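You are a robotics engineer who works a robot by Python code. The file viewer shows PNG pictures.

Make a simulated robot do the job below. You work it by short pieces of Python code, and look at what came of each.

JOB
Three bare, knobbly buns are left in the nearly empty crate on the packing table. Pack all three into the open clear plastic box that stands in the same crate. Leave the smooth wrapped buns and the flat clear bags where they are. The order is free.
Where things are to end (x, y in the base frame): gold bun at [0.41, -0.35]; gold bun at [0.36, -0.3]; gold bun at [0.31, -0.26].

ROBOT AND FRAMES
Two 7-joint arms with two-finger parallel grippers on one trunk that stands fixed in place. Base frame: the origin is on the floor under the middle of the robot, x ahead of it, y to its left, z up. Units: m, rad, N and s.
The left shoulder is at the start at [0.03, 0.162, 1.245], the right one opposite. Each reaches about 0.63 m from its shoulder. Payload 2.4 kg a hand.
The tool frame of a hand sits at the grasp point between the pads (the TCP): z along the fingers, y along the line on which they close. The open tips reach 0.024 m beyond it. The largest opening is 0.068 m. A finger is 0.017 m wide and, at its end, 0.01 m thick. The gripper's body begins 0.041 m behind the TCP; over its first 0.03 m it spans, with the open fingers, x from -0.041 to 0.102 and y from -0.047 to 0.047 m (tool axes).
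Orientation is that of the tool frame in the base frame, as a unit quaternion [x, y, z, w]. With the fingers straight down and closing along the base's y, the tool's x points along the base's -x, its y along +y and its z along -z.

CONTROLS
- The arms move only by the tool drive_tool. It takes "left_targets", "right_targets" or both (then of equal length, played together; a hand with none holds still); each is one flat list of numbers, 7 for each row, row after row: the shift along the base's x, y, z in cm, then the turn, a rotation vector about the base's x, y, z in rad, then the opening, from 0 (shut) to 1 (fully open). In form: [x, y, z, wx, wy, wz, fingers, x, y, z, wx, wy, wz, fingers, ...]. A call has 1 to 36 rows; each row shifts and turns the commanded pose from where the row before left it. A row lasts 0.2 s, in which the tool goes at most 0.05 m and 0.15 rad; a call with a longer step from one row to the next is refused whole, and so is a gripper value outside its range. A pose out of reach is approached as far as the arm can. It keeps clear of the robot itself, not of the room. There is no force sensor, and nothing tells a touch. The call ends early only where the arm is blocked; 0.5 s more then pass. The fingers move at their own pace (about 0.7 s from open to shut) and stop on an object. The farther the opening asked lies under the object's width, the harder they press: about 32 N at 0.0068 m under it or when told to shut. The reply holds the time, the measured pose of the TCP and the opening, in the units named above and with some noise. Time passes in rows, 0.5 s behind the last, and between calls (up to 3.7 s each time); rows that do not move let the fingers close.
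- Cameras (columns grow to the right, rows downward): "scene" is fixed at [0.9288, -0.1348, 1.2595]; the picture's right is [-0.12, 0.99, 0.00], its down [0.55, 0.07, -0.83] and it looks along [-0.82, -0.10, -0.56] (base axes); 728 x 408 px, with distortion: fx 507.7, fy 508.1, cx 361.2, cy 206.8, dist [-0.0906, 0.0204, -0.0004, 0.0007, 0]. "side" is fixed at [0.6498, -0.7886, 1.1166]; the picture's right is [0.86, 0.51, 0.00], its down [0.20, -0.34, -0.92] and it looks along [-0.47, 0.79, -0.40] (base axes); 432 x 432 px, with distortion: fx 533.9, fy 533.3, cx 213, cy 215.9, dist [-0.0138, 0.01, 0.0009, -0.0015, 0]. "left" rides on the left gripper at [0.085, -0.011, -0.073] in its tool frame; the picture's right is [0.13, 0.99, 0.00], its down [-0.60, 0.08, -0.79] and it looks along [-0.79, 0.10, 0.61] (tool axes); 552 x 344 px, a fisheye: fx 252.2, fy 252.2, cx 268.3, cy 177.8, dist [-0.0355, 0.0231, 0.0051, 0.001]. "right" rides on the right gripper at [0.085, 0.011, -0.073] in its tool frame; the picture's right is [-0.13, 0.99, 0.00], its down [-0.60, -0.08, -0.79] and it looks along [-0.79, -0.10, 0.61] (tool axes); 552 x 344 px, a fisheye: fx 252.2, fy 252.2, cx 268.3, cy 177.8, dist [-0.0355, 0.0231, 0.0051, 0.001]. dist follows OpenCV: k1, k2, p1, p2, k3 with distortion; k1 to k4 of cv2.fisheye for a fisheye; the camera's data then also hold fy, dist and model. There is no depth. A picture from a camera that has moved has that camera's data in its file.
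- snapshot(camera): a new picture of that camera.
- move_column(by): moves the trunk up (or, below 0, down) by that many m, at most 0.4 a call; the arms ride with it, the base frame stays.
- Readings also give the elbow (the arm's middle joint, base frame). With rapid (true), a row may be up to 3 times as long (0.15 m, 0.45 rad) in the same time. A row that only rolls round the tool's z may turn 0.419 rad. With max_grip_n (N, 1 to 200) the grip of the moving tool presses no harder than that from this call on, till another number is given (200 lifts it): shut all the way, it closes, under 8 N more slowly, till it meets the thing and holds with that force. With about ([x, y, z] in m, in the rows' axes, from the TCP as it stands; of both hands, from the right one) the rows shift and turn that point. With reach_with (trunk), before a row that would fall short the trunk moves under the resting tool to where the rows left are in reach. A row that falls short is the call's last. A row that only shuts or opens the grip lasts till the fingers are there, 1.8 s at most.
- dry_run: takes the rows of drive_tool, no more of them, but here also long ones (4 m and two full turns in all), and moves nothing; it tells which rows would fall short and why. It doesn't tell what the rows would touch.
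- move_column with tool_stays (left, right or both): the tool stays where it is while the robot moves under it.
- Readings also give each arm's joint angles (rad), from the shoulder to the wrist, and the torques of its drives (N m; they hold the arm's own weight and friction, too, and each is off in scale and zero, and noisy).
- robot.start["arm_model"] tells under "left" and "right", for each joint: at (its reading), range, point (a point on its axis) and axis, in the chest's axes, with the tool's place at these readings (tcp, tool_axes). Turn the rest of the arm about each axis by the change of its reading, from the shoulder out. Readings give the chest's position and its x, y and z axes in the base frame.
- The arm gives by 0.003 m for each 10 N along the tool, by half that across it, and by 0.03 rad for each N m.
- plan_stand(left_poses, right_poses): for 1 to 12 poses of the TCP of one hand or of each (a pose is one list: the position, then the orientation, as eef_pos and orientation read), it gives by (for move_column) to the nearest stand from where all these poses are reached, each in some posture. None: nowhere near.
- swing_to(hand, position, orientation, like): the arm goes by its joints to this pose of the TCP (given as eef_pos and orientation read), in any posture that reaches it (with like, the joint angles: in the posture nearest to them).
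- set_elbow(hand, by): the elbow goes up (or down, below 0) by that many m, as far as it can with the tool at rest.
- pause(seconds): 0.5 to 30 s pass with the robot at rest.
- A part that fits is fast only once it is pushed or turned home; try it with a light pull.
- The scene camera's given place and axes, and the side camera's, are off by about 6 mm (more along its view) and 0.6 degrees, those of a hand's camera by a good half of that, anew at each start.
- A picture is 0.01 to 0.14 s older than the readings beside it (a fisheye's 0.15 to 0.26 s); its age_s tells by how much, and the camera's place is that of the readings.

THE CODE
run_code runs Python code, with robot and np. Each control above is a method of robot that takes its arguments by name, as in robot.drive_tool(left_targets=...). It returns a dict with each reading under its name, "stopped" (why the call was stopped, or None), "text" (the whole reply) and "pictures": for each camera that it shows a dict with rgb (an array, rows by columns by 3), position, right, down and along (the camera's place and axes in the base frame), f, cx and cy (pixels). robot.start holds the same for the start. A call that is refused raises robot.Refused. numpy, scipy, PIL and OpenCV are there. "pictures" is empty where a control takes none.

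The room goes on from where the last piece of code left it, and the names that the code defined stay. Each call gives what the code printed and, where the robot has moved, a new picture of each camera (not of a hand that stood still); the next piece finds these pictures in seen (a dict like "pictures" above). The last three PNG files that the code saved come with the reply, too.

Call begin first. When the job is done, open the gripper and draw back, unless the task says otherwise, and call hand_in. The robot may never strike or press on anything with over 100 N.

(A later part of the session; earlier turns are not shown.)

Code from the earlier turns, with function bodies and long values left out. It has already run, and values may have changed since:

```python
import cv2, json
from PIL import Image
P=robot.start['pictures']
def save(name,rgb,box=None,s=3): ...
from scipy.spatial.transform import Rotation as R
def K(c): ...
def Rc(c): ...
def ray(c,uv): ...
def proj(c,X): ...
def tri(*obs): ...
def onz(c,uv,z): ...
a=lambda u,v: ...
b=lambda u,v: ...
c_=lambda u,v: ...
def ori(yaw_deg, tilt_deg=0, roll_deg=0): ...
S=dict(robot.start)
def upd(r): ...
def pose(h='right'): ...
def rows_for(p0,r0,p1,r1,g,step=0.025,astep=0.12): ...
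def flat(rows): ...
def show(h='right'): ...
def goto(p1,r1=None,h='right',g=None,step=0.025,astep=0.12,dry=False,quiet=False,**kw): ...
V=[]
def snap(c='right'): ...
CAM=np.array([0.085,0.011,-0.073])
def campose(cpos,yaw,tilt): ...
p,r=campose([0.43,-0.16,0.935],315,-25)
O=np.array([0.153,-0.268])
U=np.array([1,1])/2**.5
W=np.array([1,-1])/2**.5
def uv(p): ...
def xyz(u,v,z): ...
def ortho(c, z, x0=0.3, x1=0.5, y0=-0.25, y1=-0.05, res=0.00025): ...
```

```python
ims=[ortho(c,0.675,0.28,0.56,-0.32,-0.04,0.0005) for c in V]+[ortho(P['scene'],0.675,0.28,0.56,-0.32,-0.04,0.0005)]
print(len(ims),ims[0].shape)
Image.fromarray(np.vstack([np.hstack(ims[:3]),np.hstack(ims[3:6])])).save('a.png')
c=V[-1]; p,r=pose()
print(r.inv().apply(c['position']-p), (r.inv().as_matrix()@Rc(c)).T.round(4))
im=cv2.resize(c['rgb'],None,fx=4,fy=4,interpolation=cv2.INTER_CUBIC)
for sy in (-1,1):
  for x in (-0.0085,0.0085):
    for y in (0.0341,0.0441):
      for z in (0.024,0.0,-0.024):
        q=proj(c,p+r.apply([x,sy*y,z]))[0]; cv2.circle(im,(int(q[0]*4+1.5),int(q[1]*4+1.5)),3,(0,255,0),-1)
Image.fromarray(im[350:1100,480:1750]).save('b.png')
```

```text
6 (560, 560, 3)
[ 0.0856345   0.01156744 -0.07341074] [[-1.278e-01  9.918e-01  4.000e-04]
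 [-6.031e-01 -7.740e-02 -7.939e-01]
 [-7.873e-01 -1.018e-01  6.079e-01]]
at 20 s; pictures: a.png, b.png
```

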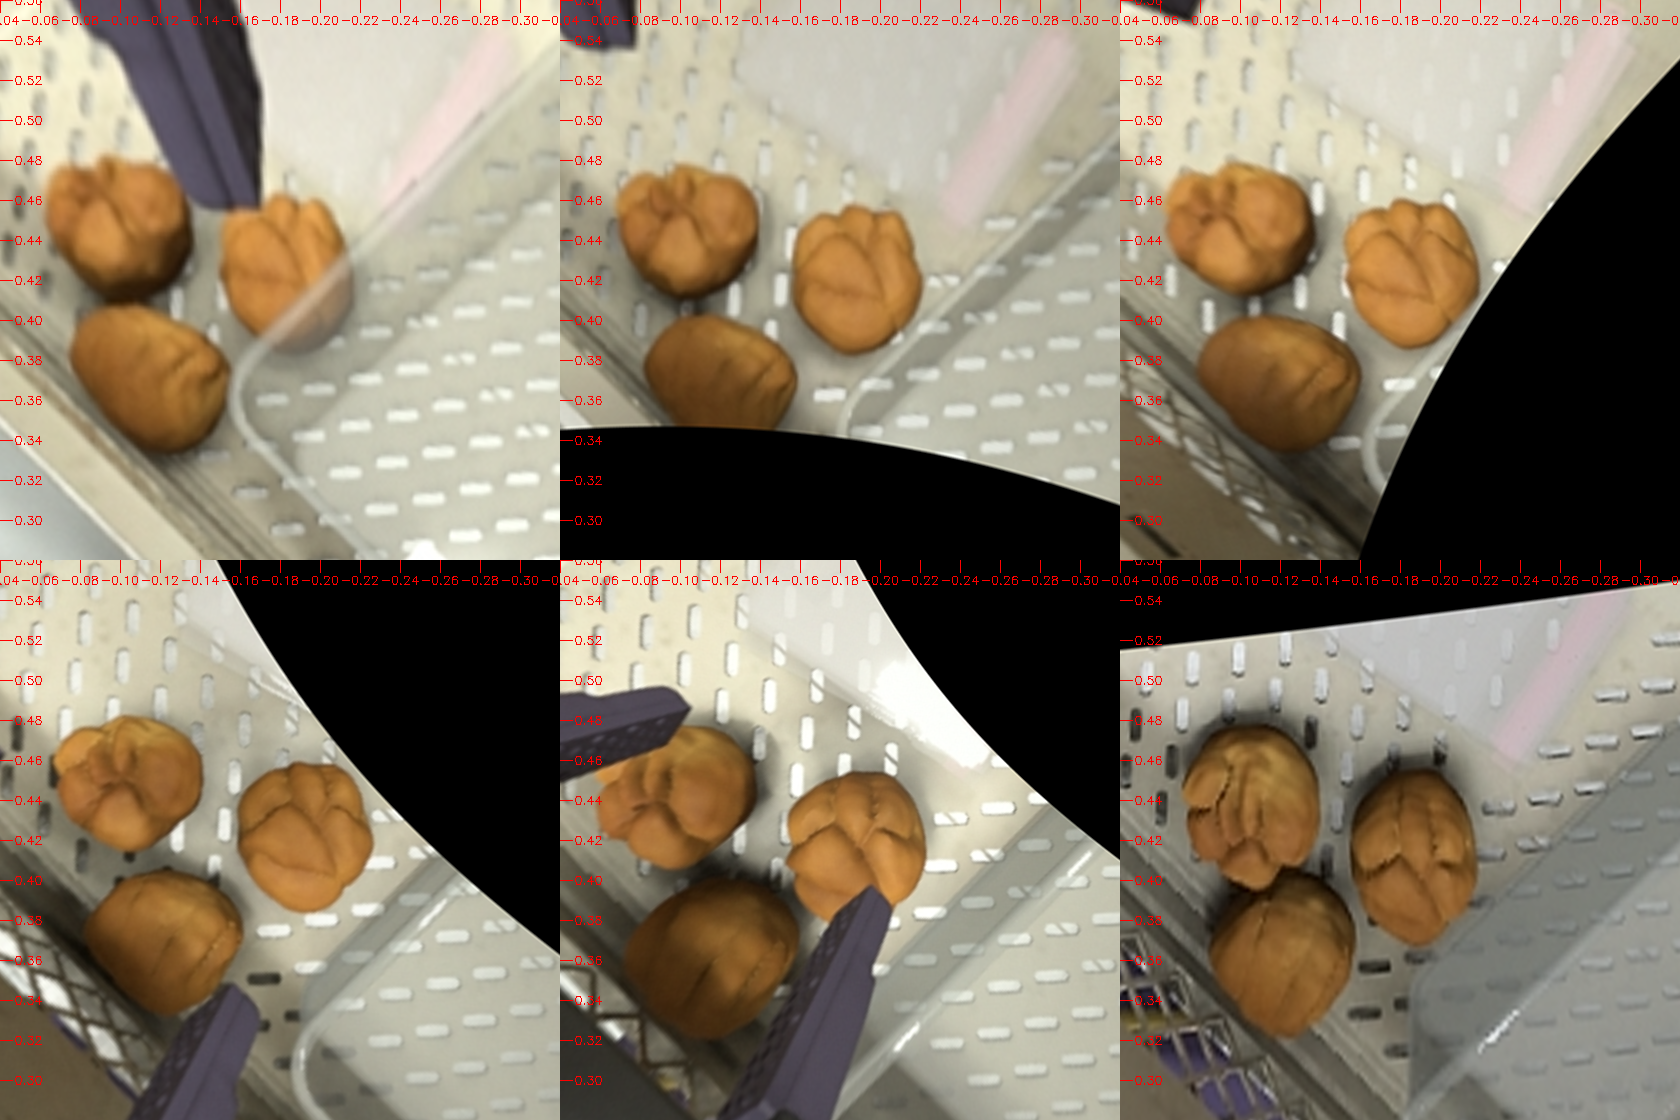

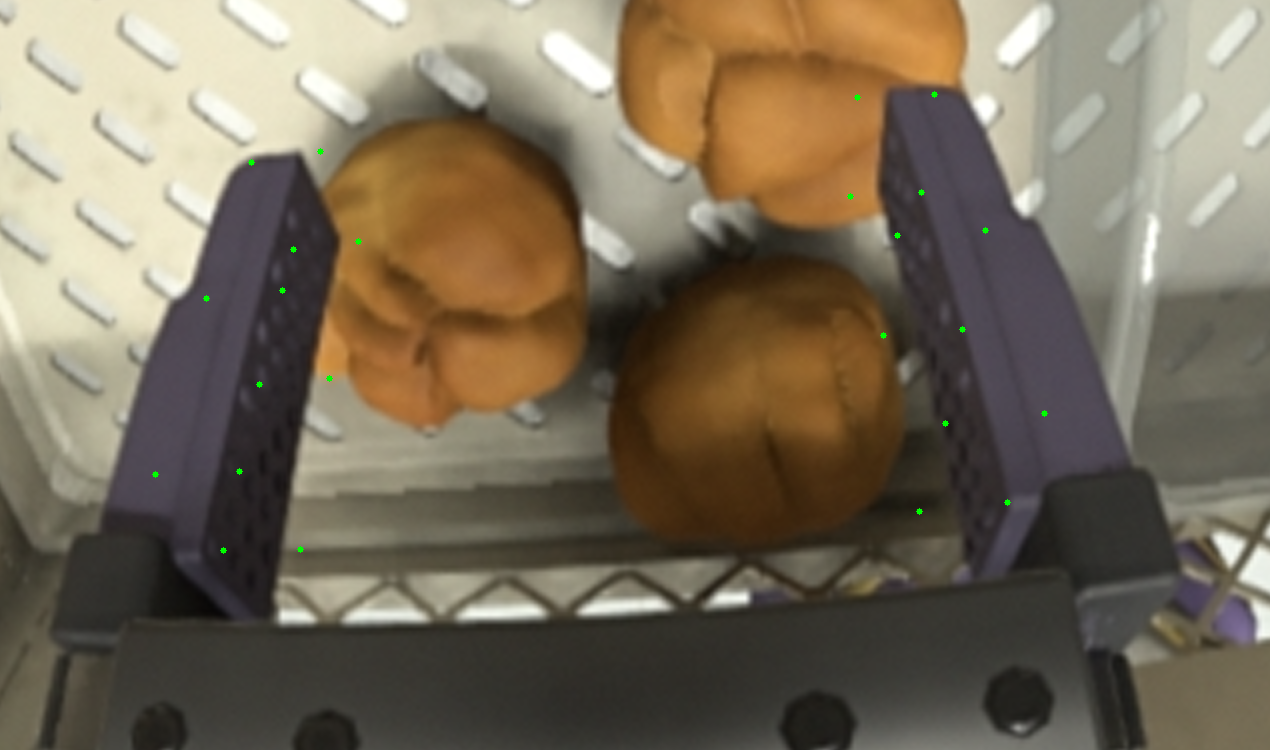

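```python
from scipy.optimize import least_squares
def corr(c,x):
    d=dict(c); M=Rc(c); d['position']=np.array(c['position'])+M@x[:3]; M2=M@R.from_rotvec(x[3:6]).as_matrix()
    d['right'],d['down'],d['along']=M2.T; return d
Mt=np.array([[-0.1278,0.9918,0],[-0.6031,-0.0774,-0.7939],[-0.7873,-0.1018,0.6079]])
toolcam=dict(V[-1]); toolcam.update(position=np.array([0.0853,0.0113,-0.0732]),right=Mt[0],down=Mt[1],along=Mt[2])
FP=np.array([[0.0085,-0.0341,0.024],[-0.0085,-0.0341,0.024],[0.0085,0.0341,0.024],[-0.0085,0.0341,0.024]])
FQ=(np.array([[300,154],[338,238],[888,91],[880,188]])+[480-1.5,350-1.5])/4
sig=np.array([.0035,.0035,.008,.006,.006,.006])
f=lambda x:np.r_[((proj(corr(toolcam,x),FP)-FQ)/0.7).ravel(),x/sig]
s=least_squares(f,np.zeros(6),x_scale=sig); X0=s.x; print(s.x.round(4),s.fun.round(2))
def slots(c,z):
    x0,x1,y0,y1,res=0.28,0.62,-0.42,0.0,0.0005
    im=ortho(c,z,x0,x1,y0,y1,res); g=cv2.GaussianBlur(im[...,2].astype(np.float32),(0,0),1.5)
    th=cv2.morphologyEx(g,cv2.MORPH_TOPHAT,cv2.getStructuringElement(cv2.MORPH_ELLIPSE,(21,21)))
    n,l,st,ce=cv2.connectedComponentsWithStats((th>28).astype(np.uint8)); out=[]
    for i in range(1,n):
        w,h,A=st[i,2],st[i,3],st[i,4]
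        if 24<=max(w,h)<=42 and 7<=min(w,h)<=16 and A>0.6*w*h:
            out.append([x1-ce[i,1]*res,y1-ce[i,0]*res,z]); cv2.circle(im,(int(ce[i,0]),int(ce[i,1])),3,(0,255,0),-1)
    return np.array(out),im
res=[slots(corr(c,X0),0.668) for c in V]+[slots(P['scene'],0.668)]
print([len(r[0]) for r in res])
ims=[cv2.resize(r[1],None,fx=.75,fy=.75) for r in res]
Image.fromarray(np.vstack([np.hstack(ims[:3]),np.hstack(ims[3:6])])).save('a.png')
```

```text
[-0.0004 -0.0022  0.0109 -0.0041  0.0002  0.0033] [-0.34 -2.61  1.35  2.26 -0.21 -1.74 -0.78  2.35 -0.13 -0.63  1.36 -0.68
  0.03  0.54]
[38, 25, 10, 22, 24, 12]
at 20 s; pictures: a.png
```

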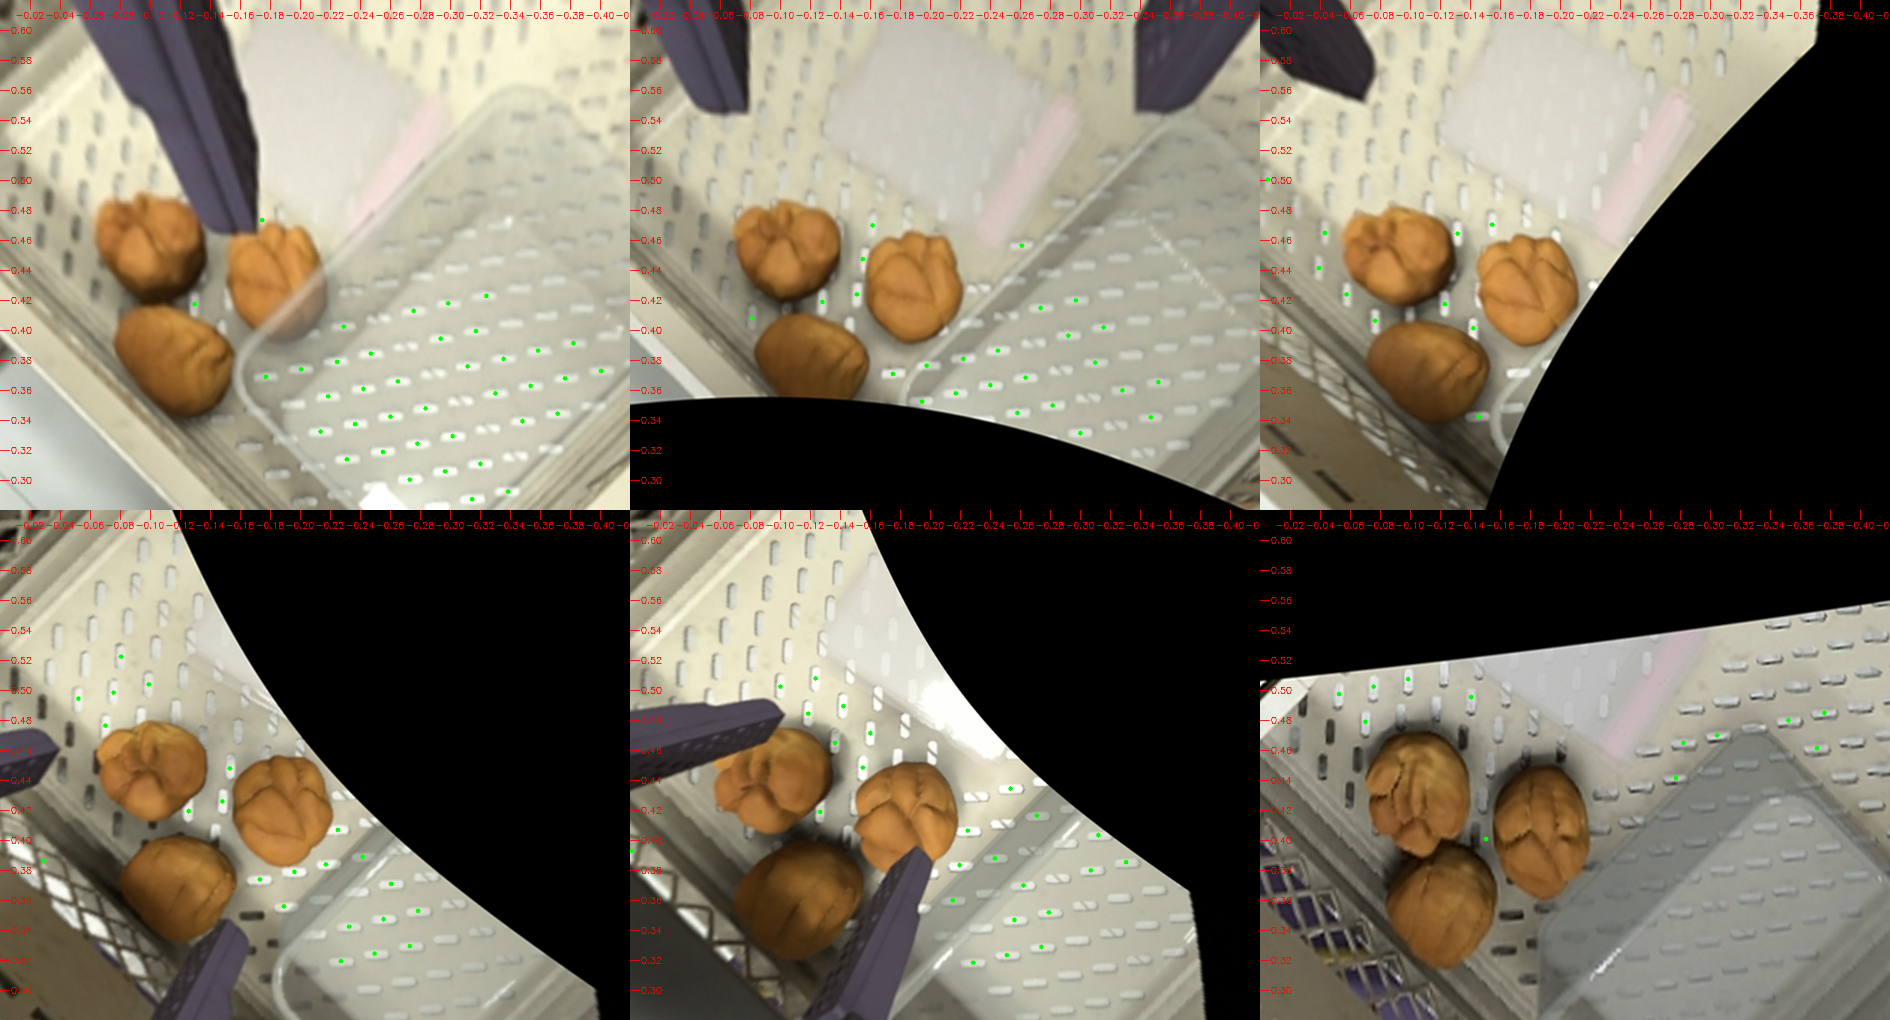

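```python
cams=[corr(c,X0) for c in V]+[P['scene']]
tracks=[]
for vi in (3,4,1,2,0,5):
    for pt in res[vi][0]:
        u,v=uv(pt)
        if v<0.035 or u>0.44: continue
        px=proj(cams[vi],pt)[0]
        for t in tracks:
            if np.linalg.norm(np.mean(t['p'],0)-pt)<0.0075 and vi not in t['o']:
                t['o'][vi]=px; t['p'].append(pt); break
        else: tracks.append({'o':{vi:px},'p':[pt]})
tracks=[t for t in tracks if len(t['o'])>1]; print(len(tracks),sum(len(t['o']) for t in tracks))
nv=5
sv=np.array([.0006]*3+[.0015]*3); ss=np.array([.006,.006,.012,.01,.01,.01])
def ba(x):
    m=x[:6]; z=x[6]; hw=x[7]; xs=x[8:14]; xv=x[14:14+6*nv].reshape(nv,6); pts=x[14+6*nv:].reshape(-1,2)
    cs=[corr(corr(V[i],m),xv[i]) for i in range(nv)]+[corr(P['scene'],xs)]
    fp=FP.copy(); fp[:,0]=np.sign(fp[:,0])*hw
    out=[((proj(corr(toolcam,m),fp)-FQ)/0.8).ravel(),m/sig,(xv/sv).ravel(),xs/ss]
    for vi in range(6):
        idx=[i for i,t in enumerate(tracks) if vi in t['o']]
        out.append(((proj(cs[vi],np.c_[pts[idx],np.full(len(idx),z)])-np.array([tracks[i]['o'][vi] for i in idx]))/0.4).ravel())
    return np.concatenate(out)
x0=np.r_[X0,0.668,0.007,np.zeros(6+6*nv),np.array([np.mean(t['p'],0)[:2] for t in tracks]).ravel()]
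s=least_squares(ba,x0,x_scale=0.002,loss='soft_l1'); x=s.x
cov=np.linalg.inv(s.jac.T@s.jac)
print('mount',x[:6].round(4),'floor',x[6].round(4),'hw',x[7].round(4),'scene',x[8:14].round(4),'rms',np.sqrt(np.mean(s.fun**2)))
print('sd',np.sqrt(np.diag(cov))[:8].round(4)); print(x[14:14+6*nv].reshape(nv,6).round(4)); print(s.fun[:14].round(1))
XM=x[:6]; ZF=x[6]; XS=x[8:14]
VC=[corr(corr(V[i],XM),x[14:14+6*nv].reshape(nv,6)[i]) for i in range(nv)]+[corr(P['scene'],XS)]
ims=[ortho(c,ZF+0.02,0.32,0.50,-0.24,-0.06,0.0003) for c in VC]
Image.fromarray(np.vstack([np.hstack(ims[:3]),np.hstack(ims[3:6])])).save('a.png')
```

```text
36 98
mount [-0.0007 -0.0014  0.0112  0.0028  0.0021  0.0054] floor 0.6627 hw 0.0074 scene [ 0.0002 -0.0009 -0.0015  0.0004  0.0034  0.0097] rms 0.732829121825174
sd [0.0005 0.0004 0.0007 0.003  0.0034 0.0038 0.0014 0.0003]
[[ 0.0005  0.0004  0.0001 -0.0009  0.0018 -0.0001]
 [ 0.0003 -0.0001 -0.0002  0.0003  0.0005  0.0004]
 [-0.0016 -0.0013 -0.0005  0.003  -0.0034 -0.    ]
 [ 0.0006  0.0009  0.0001 -0.001   0.0006  0.0011]
 [-0.0003 -0.0003  0.0001  0.0002 -0.0005 -0.001 ]]
[ 0.3 -0.3  0.1  0.3 -0.4  0.3 -0.5 -0.2 -0.2 -0.4  1.4  0.5  0.4  0.9]
at 20 s; pictures: a.png
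```

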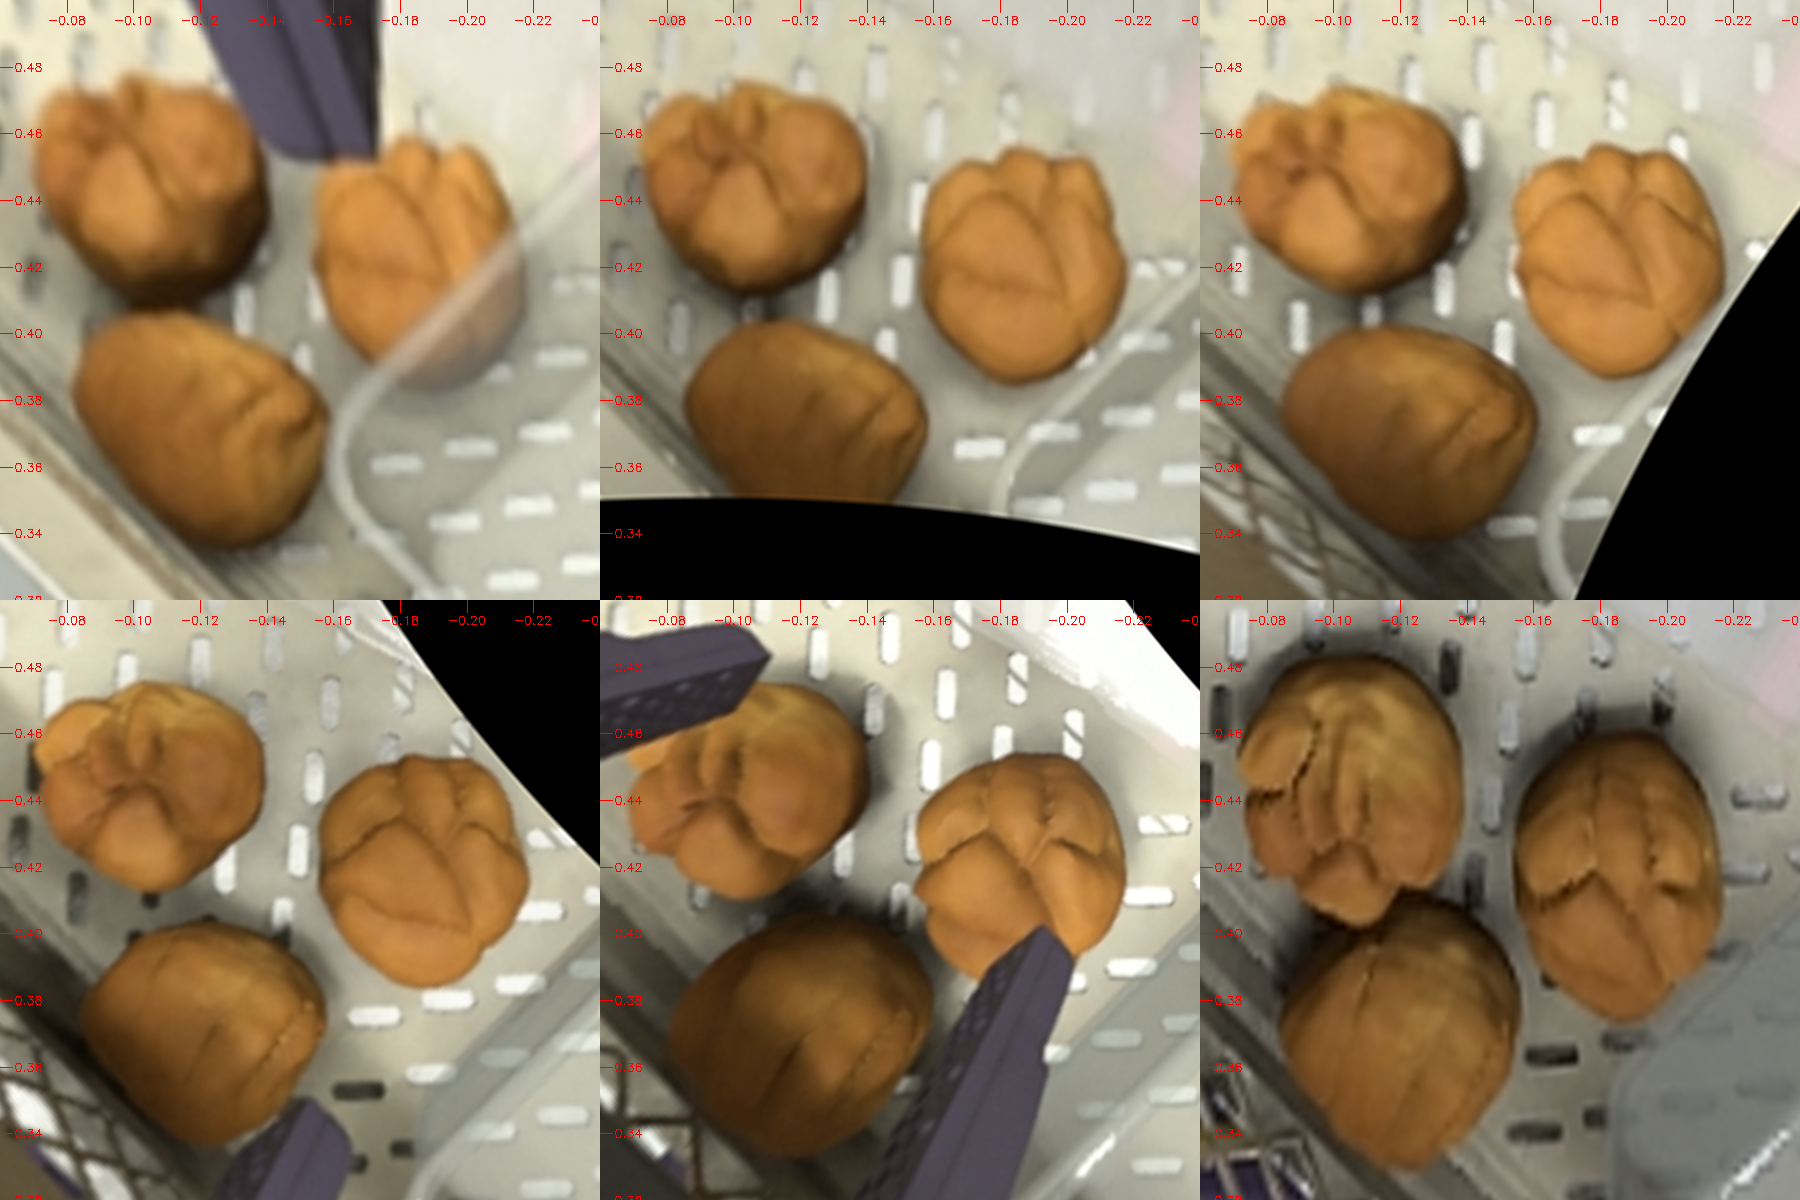

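```python
def fproj(c,pts):
    Xc=(pts-c['position'])@Rc(c); d=np.array(c['dist'])
    if c['model']=='fisheye':
        rr=np.hypot(Xc[:,0],Xc[:,1])+1e-12; th=np.arctan2(rr,Xc[:,2]); td=th*(1+d[0]*th**2+d[1]*th**4+d[2]*th**6+d[3]*th**8)
        return np.stack([c['cx']+c['f']*td*Xc[:,0]/rr,c['cy']+c['fy']*td*Xc[:,1]/rr],1)
    return proj(c,pts)
def bunmask(c,s=4):
    im=cv2.resize(c['rgb'],None,fx=s,fy=s,interpolation=cv2.INTER_CUBIC).astype(np.float32)
    r,g,b=im[...,0],im[...,1],im[...,2]
    m=((r-b)/(r+1)>0.42)&(r>g*1.12)
    fing=(b>g*1.08)&(b>r*0.95)
    fing=cv2.dilate(cv2.morphologyEx(fing.astype(np.uint8),cv2.MORPH_OPEN,np.ones((15,15))),np.ones((21,21)))>0
    m=cv2.morphologyEx(m.astype(np.uint8),cv2.MORPH_CLOSE,np.ones((5,5)))>0
    return m,fing
def carve(cs,ctr,rad=0.044,res=0.001):
    g=np.mgrid[-rad:rad:res,-rad:rad:res,ZF:ZF+0.07:res].reshape(3,-1).T+[ctr[0],ctr[1],0]
    g=g[np.linalg.norm(g-[ctr[0],ctr[1],ZF+0.022],axis=1)<rad]
    for c in cs:
        m,fg=bunmask(c); q=np.round(fproj(c,g)*4+1.5).astype(int)
        ins=(q[:,0]>=0)&(q[:,0]<m.shape[1])&(q[:,1]>=0)&(q[:,1]<m.shape[0])
        keep=~ins; keep[ins]=(m|fg)[q[ins,1],q[ins,0]]; g=g[keep]
    return g
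def widths(g,half=0.009):
    c=(g.min(0)+g.max(0))/2; print('centre',c.round(4),'uv',uv(c),'top',g[:,2].max().round(4),'mean',g.mean(0).round(4))
    for a in range(0,180,15):
        d=np.array([np.cos(np.radians(a)),np.sin(np.radians(a))]); n=np.array([-d[1],d[0]])
        s=(g[:,:2]-c[:2])@d; k=np.abs((g[:,:2]-c[:2])@n)<half
        print('  dir',a,'w %.4f mid %.4f  z of ends %.3f %.3f'%(s[k].max()-s[k].min()+0.0005,(s[k].max()+s[k].min())/2,g[k][s[k]<s[k].min()+0.001,2].mean(),g[k][s[k]>s[k].max()-0.001,2].mean()))
H={}
for n,ctr in dict(A=(0.42,-0.187),B=(0.37,-0.12),C=(0.444,-0.105)).items():
    H[n]=carve(VC[1:],ctr); print(n,len(H[n])); widths(H[n])
```

```text
A 137882
centre [ 0.419  -0.186   0.6957] uv [0.2461 0.1301] top 0.7287 mean [ 0.4209 -0.1856  0.688 ]
  dir 0 w 0.0685 mid 0.0000  z of ends 0.690 0.679
  dir 15 w 0.0675 mid 0.0004  z of ends 0.690 0.681
  dir 30 w 0.0662 mid 0.0009  z of ends 0.690 0.682
  dir 45 w 0.0641 mid 0.0021  z of ends 0.689 0.682
  dir 60 w 0.0645 mid 0.0019  z of ends 0.686 0.681
  dir 75 w 0.0640 mid 0.0007  z of ends 0.683 0.678
  dir 90 w 0.0605 mid 0.0000  z of ends 0.680 0.673
  dir 105 w 0.0611 mid 0.0001  z of ends 0.680 0.675
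  dir 120 w 0.0634 mid -0.0013  z of ends 0.684 0.681
  dir 135 w 0.0648 mid -0.0025  z of ends 0.684 0.685
  dir 150 w 0.0677 mid -0.0026  z of ends 0.682 0.684
  dir 165 w 0.0694 mid -0.0013  z of ends 0.679 0.690
B 145440
centre [ 0.375  -0.12    0.6952] uv [0.2616 0.0523] top 0.7277 mean [ 0.3721 -0.1217  0.6857]
  dir 0 w 0.0765 mid 0.0000  z of ends 0.673 0.681
  dir 15 w 0.0789 mid -0.0001  z of ends 0.677 0.685
  dir 30 w 0.0780 mid -0.0001  z of ends 0.676 0.685
  dir 45 w 0.0691 mid -0.0039  z of ends 0.676 0.675
  dir 60 w 0.0698 mid -0.0016  z of ends 0.676 0.680
  dir 75 w 0.0735 mid -0.0002  z of ends 0.675 0.679
  dir 90 w 0.0725 mid 0.0000  z of ends 0.676 0.676
  dir 105 w 0.0714 mid -0.0006  z of ends 0.683 0.669
  dir 120 w 0.0711 mid 0.0008  z of ends 0.679 0.663
  dir 135 w 0.0684 mid 0.0021  z of ends 0.676 0.664
  dir 150 w 0.0669 mid 0.0033  z of ends 0.674 0.664
  dir 165 w 0.0710 mid 0.0028  z of ends 0.707 0.665
C 132140
centre [ 0.438  -0.1055  0.6952] uv [0.3164 0.0866] top 0.7277 mean [ 0.4427 -0.1075  0.6874]
  dir 0 w 0.0745 mid 0.0000  z of ends 0.682 0.675
  dir 15 w 0.0759 mid -0.0003  z of ends 0.681 0.673
  dir 30 w 0.0780 mid 0.0012  z of ends 0.681 0.679
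  dir 45 w 0.0670 mid 0.0067  z of ends 0.710 0.680
  dir 60 w 0.0691 mid 0.0047  z of ends 0.709 0.681
  dir 75 w 0.0711 mid 0.0017  z of ends 0.710 0.679
  dir 90 w 0.0695 mid -0.0000  z of ends 0.710 0.667
  dir 105 w 0.0670 mid -0.0028  z of ends 0.690 0.670
  dir 120 w 0.0651 mid -0.0050  z of ends 0.687 0.679
  dir 135 w 0.0634 mid -0.0057  z of ends 0.681 0.681
  dir 150 w 0.0636 mid -0.0061  z of ends 0.675 0.681
  dir 165 w 0.0646 mid -0.0056  z of ends 0.673 0.683
at 20 s; pictures: none, as the robot has not moved
```

```python
def hs():
    robot.pause(seconds=0.5); return corr(snap(),XM)
goto(xyz(0.26,0.15,0.84),ori(315,-20),quiet=True)
goto(xyz(0.125,0.12,0.86),ori(315,-25))
B1=hs()
goto(xyz(0.125,0.20,0.84),ori(315,-20))
B2=hs()
def orthoUV(c,z,u0=0,u1=0.36,v0=0,v1=0.34,res=0.0005):
    vs=np.arange(v1,v0,-res); us=np.arange(u1,u0,-res)
    Vv,Uu=np.meshgrid(vs,us,indexing='ij'); xy=O+Uu.reshape(-1,1)*U+Vv.reshape(-1,1)*W
    m=fproj(c,np.c_[xy,np.full(len(xy),z)]).reshape(*Vv.shape,2).astype(np.float32)
    im=cv2.remap(c['rgb'],m[...,0],m[...,1],cv2.INTER_CUBIC).copy()
    for v in np.arange(np.ceil(v0*50)/50,v1,0.02):
        i=int(round((v1-v)/res)); cv2.line(im,(0,i),(12,i),(255,0,0),1); cv2.putText(im,'%.2f'%v,(14,i+4),0,0.4,(255,0,0),1)
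        for u in np.arange(np.ceil(u0*50)/50,u1,0.02): cv2.circle(im,(int(round((u1-u)/res)),i),1,(255,0,0),-1)
    for u in np.arange(np.ceil(u0*50)/50,u1,0.02):
        j=int(round((u1-u)/res)); cv2.line(im,(j,0),(j,12),(255,0,0),1); cv2.putText(im,'%.2f'%u,(j-14,24),0,0.4,(255,0,0),1)
    return im
Image.fromarray(np.vstack([np.hstack([orthoUV(c,z,0,0.26,0,0.32) for c in (B1,B2,VC[5])]) for z in (0.735,0.665)])).save('a.png')
```

```text
right pos [ 0.3254 -0.2657  0.8571] x [ 0.644 -0.638  0.422] z [ 0.297 -0.3   -0.907] gap 0.0682 stopped None 
  q [-0.618, 1.829, 0.864, 2.398, 1.299, -1.574, -1.325] elbow [0.1347, -0.387, 1.027] tau [4.13, 3.83, 3.63, -0.56, -0.3, -0.09, -0.02]
right pos [ 0.3827 -0.3218  0.8419] x [ 0.663 -0.664  0.345] z [ 0.244 -0.244 -0.938] gap 0.0682 stopped None 
  q [-0.686, 1.864, 0.817, 1.967, 1.361, -1.374, -1.688] elbow [0.1455, -0.3892, 1.0283] tau [5.85, 4.0, 4.19, -0.38, -0.39, 0.1, -0.03]
at 24 s; pictures: scene, right, side, a.png
```

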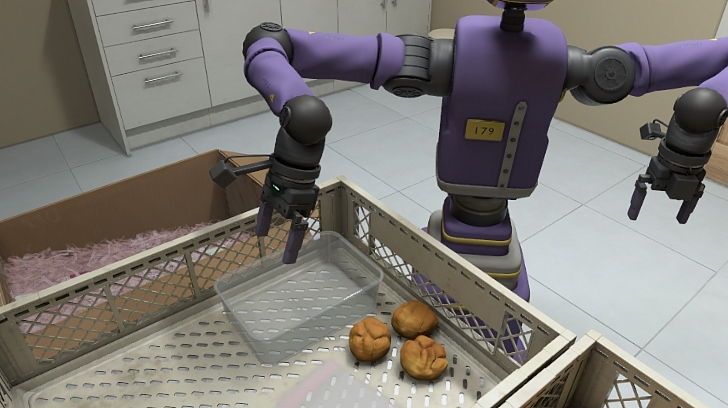

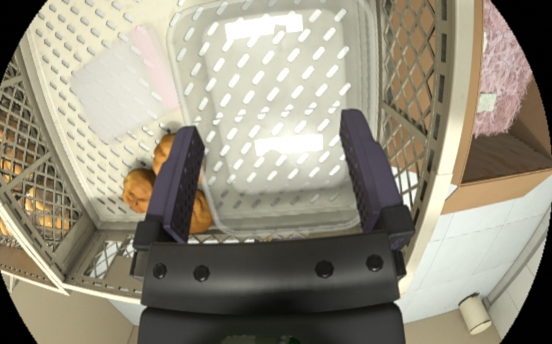

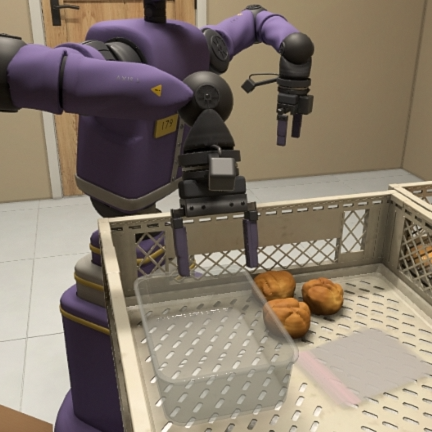

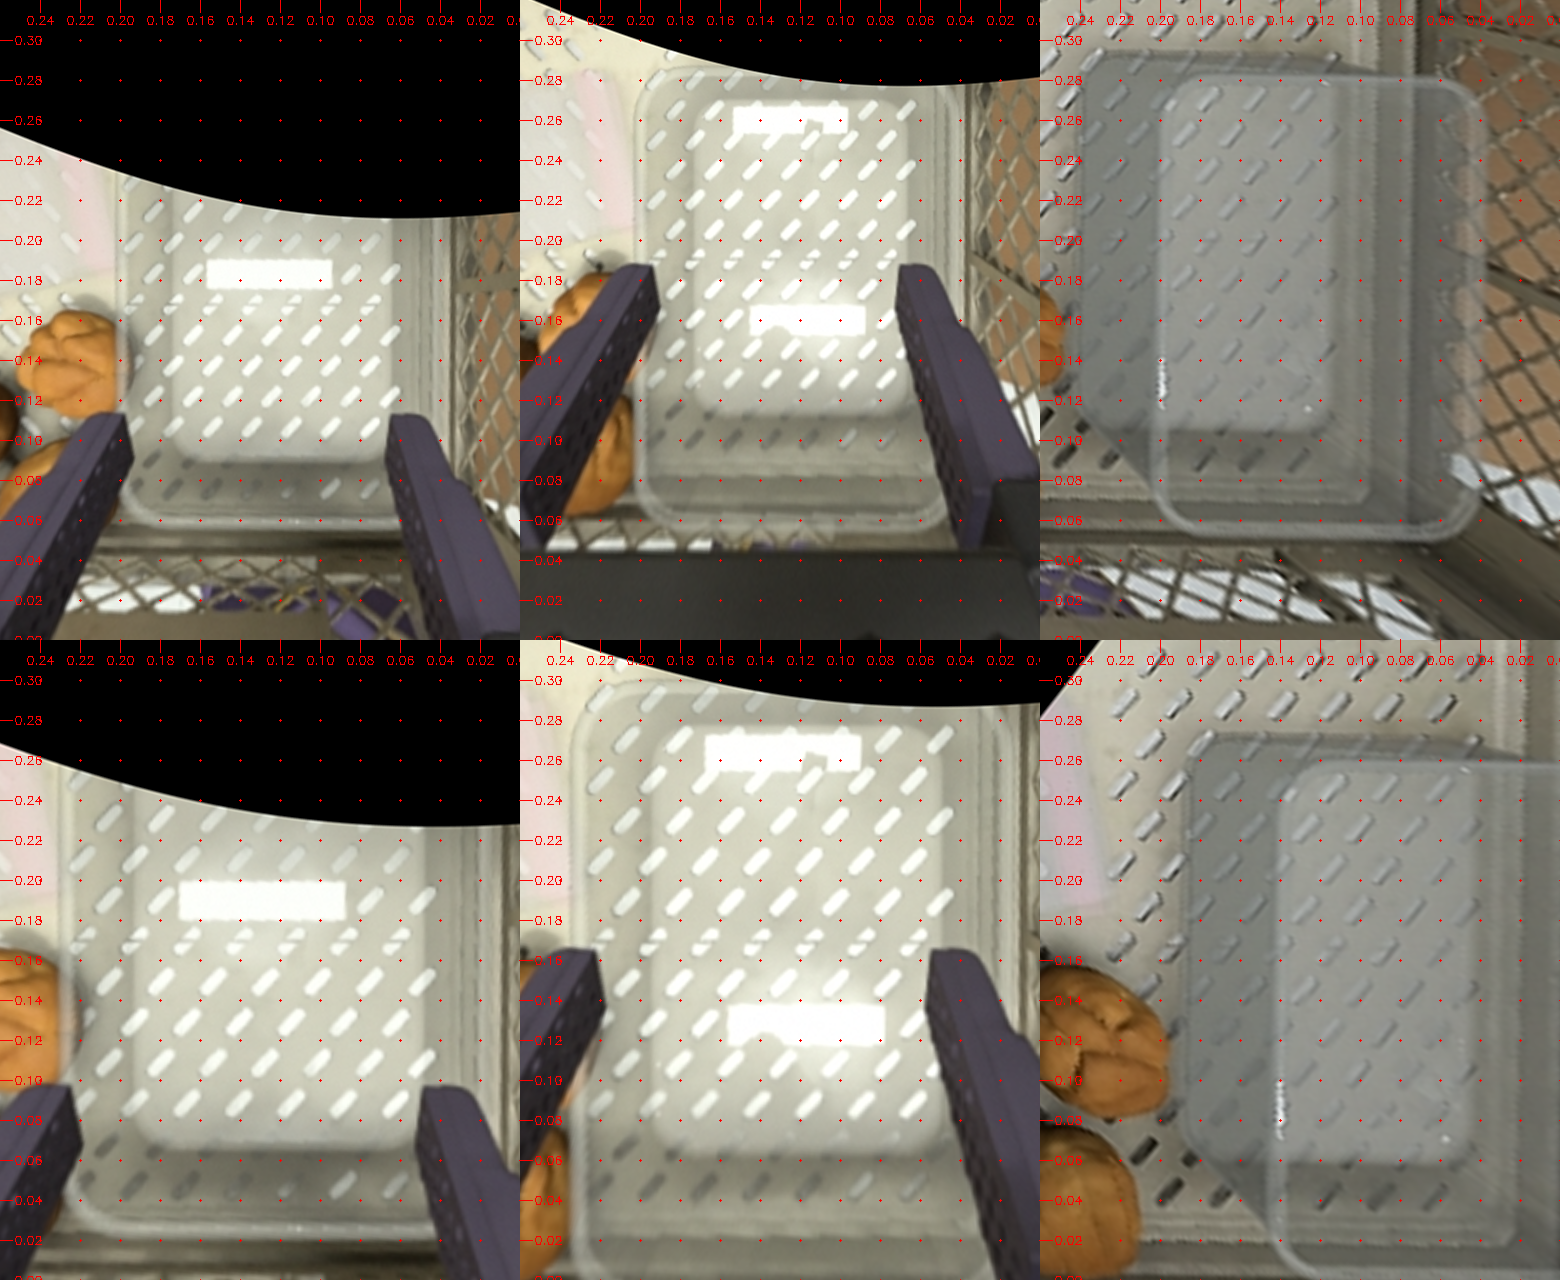

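```python
def settle(p,r,n=2,tol=0.0008):
    for _ in range(n):
        p0,r0=pose()
        if np.linalg.norm(p0-p)<tol: break
        goto(p,r,quiet=True)
    show()
def overlay(c,p,r,name='a.png',g=None,box=(130,0,430,260),half=0.034):
    s=4; im=cv2.resize(c['rgb'],None,fx=s,fy=s,interpolation=cv2.INTER_CUBIC)
    for sy in (-1,1):
        for y,col in ((half,(0,255,0)),(half+0.011,(0,160,255))):
            q=np.array([[-.008,sy*y,-.01],[-.008,sy*y,.024],[.008,sy*y,.024],[.008,sy*y,-.01]])
            q=(fproj(c,p+r.apply(q))*s+1.5).astype(np.int32); cv2.polylines(im,[q],False,col,1)
    q=(fproj(c,(p+r.apply([0,0,0.012]))[None])*s+1.5).astype(int)[0]; cv2.drawMarker(im,tuple(map(int,q)),(0,255,0),0,16,1)
    Image.fromarray(im[box[1]*s:box[3]*s,box[0]*s:box[2]*s]).save(name)
rA=ori(7,8); pA=np.array([0.4205,-0.1858,0.692])
goto([0.42,-0.19,0.83],rA,quiet=True)
goto(pA+[0,0,0.058],rA,step=0.015); settle(pA+[0,0,0.058],rA)
cA=hs(); overlay(cA,pA,rA)
HA=carve(VC[1:]+[cA],(0.42,-0.187)); t=rA.inv().apply(HA-pA); k=np.abs(t[:,0])<0.009; print('y range',t[k,1].min(),t[k,1].max(),t[:,1].min(),t[:,1].max(),'x',t[:,0].min(),t[:,0].max())
```

```text
right pos [ 0.421  -0.1849  0.7494] x [ 0.982  0.12  -0.146] z [-0.145 -0.023 -0.989] gap 0.0682 stopped None 
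  q [-1.169, 2.515, 0.904, 1.429, 1.927, -1.197, -2.623] elbow [0.2699, -0.2866, 1.0157] tau [9.49, 0.34, 3.6, -0.59, -0.08, -0.04, -0.03]
right pos [ 0.4204 -0.1838  0.751 ] x [ 0.983  0.123 -0.136] z [-0.135 -0.01  -0.991] gap 0.0682 stopped None 
  q [-1.166, 2.506, 0.908, 1.442, 1.925, -1.19, -2.621] elbow [0.2662, -0.2892, 1.0175] tau [9.02, 1.18, 3.51, -0.92, 0.0, -0.1, -0.04]
y range -0.030370026051044847 0.0300358284512705 -0.030370026051044847 0.0300358284512705 x -0.03453197108840569 0.03427231141137392
at 30 s; pictures: scene, right, side, a.png
```

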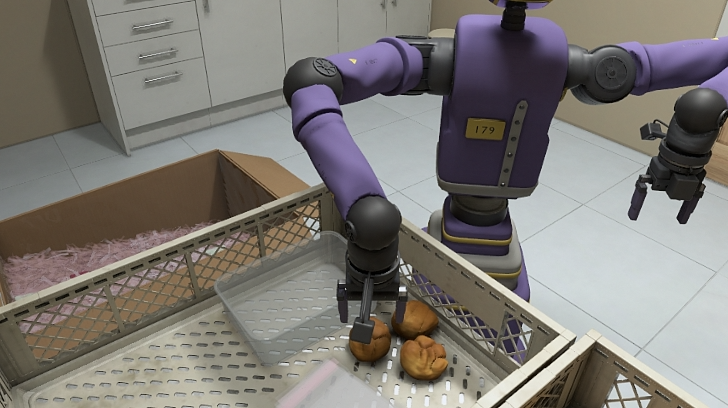

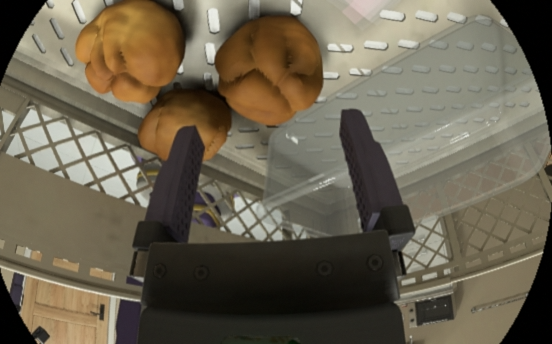

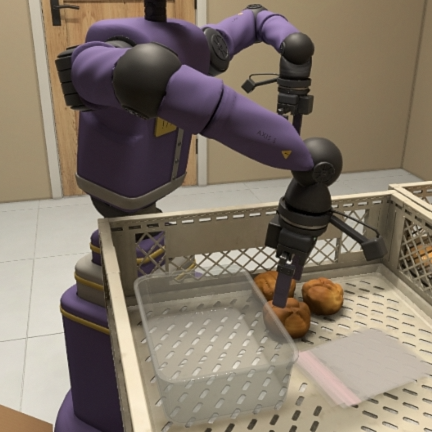

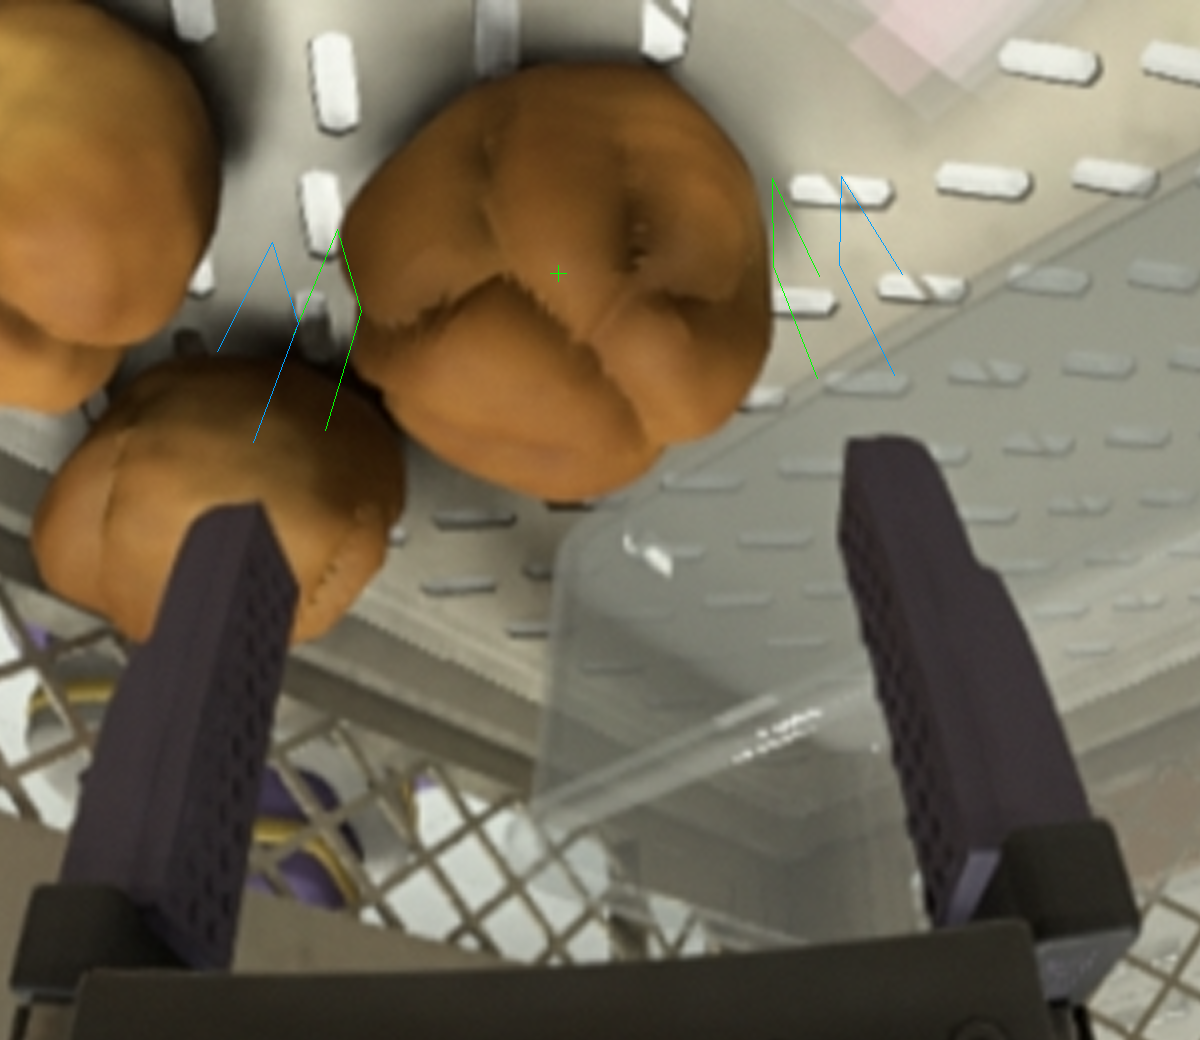

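```python
goto(pA+[0,0,0.025],rA,step=0.008)
c=hs(); show(); overlay(c,*pose())
```

```text
right pos [ 0.418  -0.1881  0.7315] x [ 0.983  0.119 -0.14 ] z [-0.139 -0.018 -0.99 ] gap 0.0682 stopped None 
  q [-1.169, 2.546, 0.806, 1.422, 1.97, -1.1, -2.646] elbow [0.2712, -0.2793, 1.0144] tau [9.5, 0.88, 3.3, -0.68, -0.03, -0.09, -0.02]
right pos [ 0.418  -0.1881  0.7315] x [ 0.983  0.119 -0.14 ] z [-0.139 -0.018 -0.99 ] gap 0.0682 stopped None 
  q [-1.169, 2.546, 0.806, 1.422, 1.97, -1.1, -2.646] elbow [0.2712, -0.2793, 1.0144] tau [9.5, 0.88, 3.3, -0.68, -0.03, -0.09, -0.02]
at 31 s; pictures: scene, right, side, a.png
```

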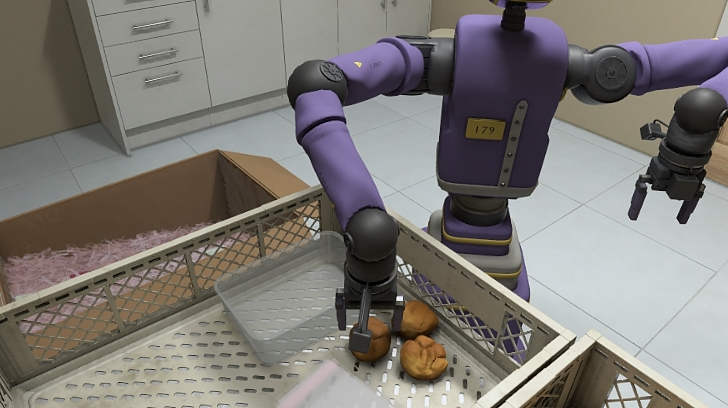

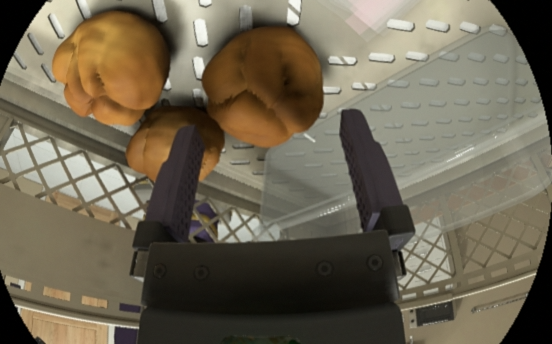

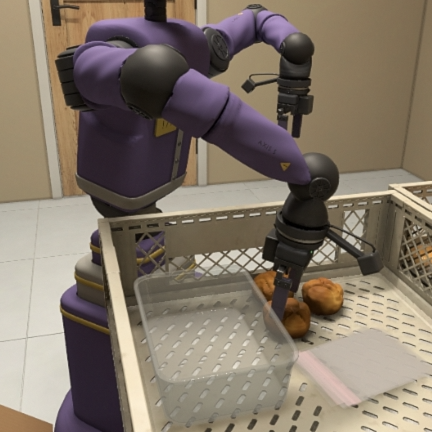

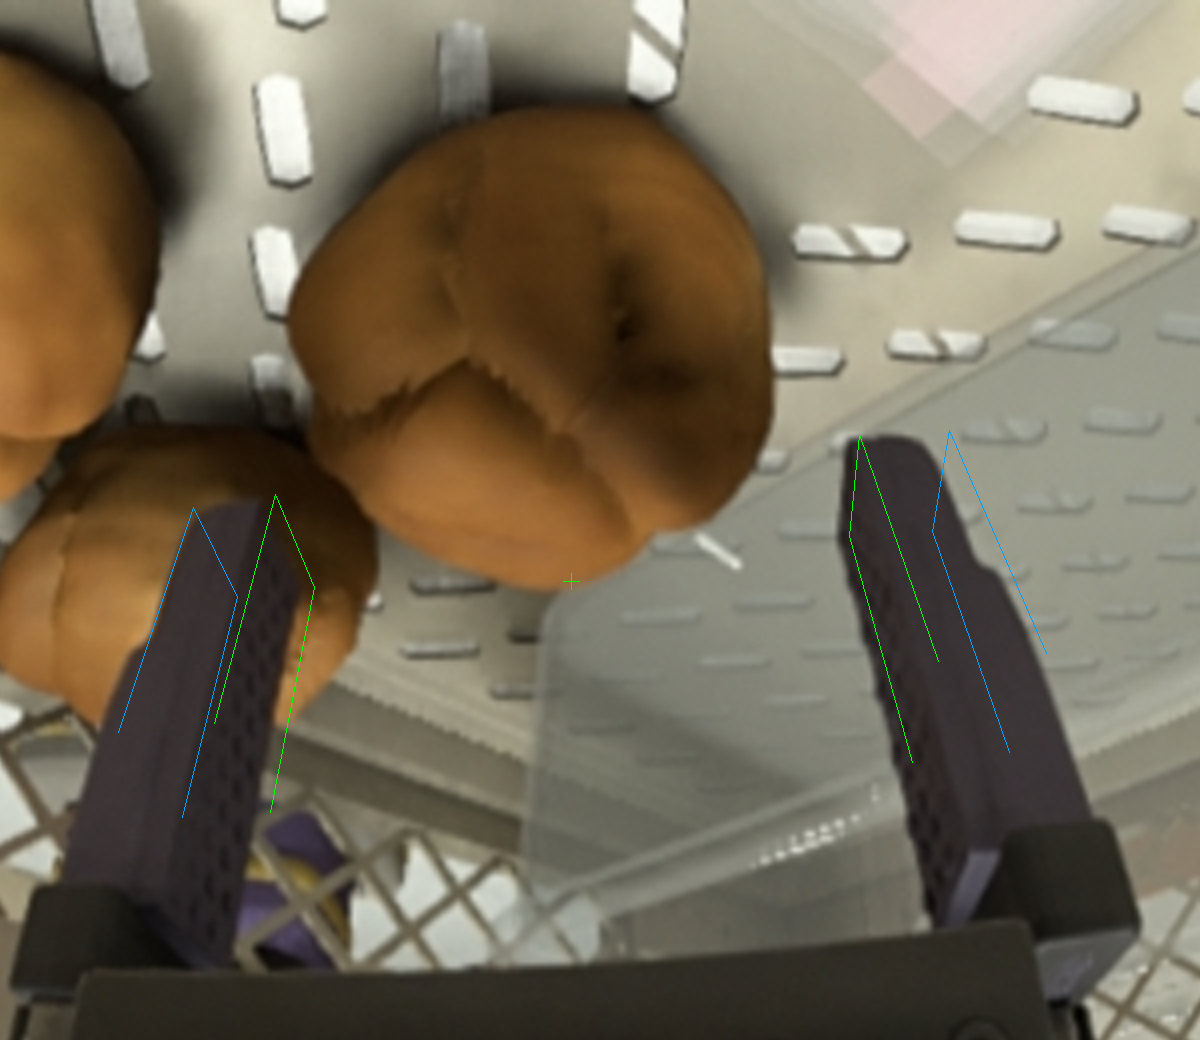

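```python
AM=robot.start['arm_model']['right']
q0=np.array(AM['at']); lim=np.array(AM['range'])
def fk(q,cp=None,cR=None,full=False):
    if cp is None: cp=np.array(S['chest position']); cR=np.array(S['chest axes']).T
    Rm=np.eye(3); t=np.zeros(3); pts=[]
    for i in range(7):
        a=np.array(AM['axis'][i]); p=np.array(AM['point'][i]); pts.append(cp+cR@(Rm@p+t))
        Ri=R.from_rotvec(a/np.linalg.norm(a)*(q[i]-q0[i])).as_matrix()
        t=t+Rm@(p-Ri@p); Rm=Rm@Ri
    P_=cp+cR@(Rm@np.array(AM['tcp'])+t); Rr=R.from_matrix(cR@Rm@np.array(AM['tool_axes']).T)
    return (P_,Rr,pts) if full else (P_,Rr)
p,r,pts=fk(S['right_joint angles'],full=True); print(p,r.as_matrix()[:,0],pts[3],pose()[0],S['right_elbow'])
def ik(p,r,qi,w=0.002,**kw):
    def f(q):
        P_,Rr=fk(q,**kw); return np.r_[P_-p,0.2*(Rr*r.inv()).as_rotvec(),w*(q-qi)]
    s=least_squares(f,np.clip(qi,lim[:,0]+.021,lim[:,1]-.021),bounds=(lim[:,0]+.02,lim[:,1]-.02)); return s.x,np.linalg.norm(s.fun[:6])
rng=np.random.default_rng(0)
sols=[]
for i in range(40):
    q,e=ik(pA,rA,rng.uniform(lim[:,0],lim[:,1]),w=0.0005)
    if e<0.002: sols.append(q)
for q in sorted(sols,key=lambda q:q[0]): print(q.round(2),fk(q,full=True)[2][3].round(3),np.minimum(q-lim[:,0],lim[:,1]-q).min().round(2))
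print(robot.dry_run(right_targets=[0,0,-4,0,0,0,1])['text'])
```

```text
[ 0.41429104 -0.18738343  0.7332105 ] [ 0.98319402  0.12094177 -0.13675749] [ 0.27283316 -0.2790092   1.01384754] [ 0.418  -0.1881  0.7315] [0.2712, -0.2793, 1.0144]
[ 0.86 -0.18  0.37  1.28 -0.44 -1.99  2.69] [ 0.232 -0.127  0.817] 0.02
[ 0.86  0.32 -0.38  1.28 -2.62  1.97  0.14] [ 0.228 -0.227  0.822] 0.04
[ 0.92  0.42 -0.56  1.28  0.71 -1.9  -2.89] [ 0.231 -0.246  0.835] 0.11
[ 0.99 -0.38  0.74  1.28  2.3   1.84 -0.66] [ 0.243 -0.088  0.841] 0.02
[ 1.04  0.55 -0.87  1.28  0.98 -1.76 -2.77] [ 0.238 -0.269  0.859] 0.24
[ 1.45  0.67 -1.62  1.28  1.47 -1.4  -2.64] [ 0.26  -0.288  0.924] 0.36
[ 1.47  0.67 -1.65  1.28 -1.64  1.38  0.5 ] [ 0.261 -0.288  0.927] 0.63
[ 1.56  0.65 -1.82  1.28 -1.54  1.3   0.51] [ 0.266 -0.286  0.941] 0.71
[ 1.75  0.58 -2.17  1.28 -1.3   1.12  0.48] [ 0.277 -0.274  0.972] 0.4
[ 1.86 -0.38  2.4   1.28 -2.09 -0.97  2.39] [ 0.295 -0.088  0.991] 0.02
[ 1.86 -0.38  2.4   1.28 -2.09 -0.97  2.39] [ 0.295 -0.088  0.991] 0.02
[ 1.86 -0.38  2.4   1.28  1.05  0.97 -0.75] [ 0.295 -0.088  0.991] 0.02
[ 1.86 -0.38  2.4   1.28  1.05  0.97 -0.75] [ 0.295 -0.088  0.992] 0.02
[ 1.92  0.44 -2.54  1.28 -0.96  0.92  0.37] [ 0.289 -0.249  1.001] 0.03
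[ 1.92 -0.31  2.54  1.28  0.89  0.89 -0.69] [ 0.298 -0.101  1.003] 0.02
[ 1.92  0.44 -2.55  1.28 -0.96  0.92  0.37] [ 0.289 -0.249  1.002] 0.02
right hand would fall short: row 1 (row 1: joint 1, 2 at its end (1 is at the shoulder); short by 0.037 m and 0.0 rad; another posture of the arm reaches the last pose; with reach_with the robot looks for a place from which the rows are in reach)
at 31 s; pictures: scene, side
```

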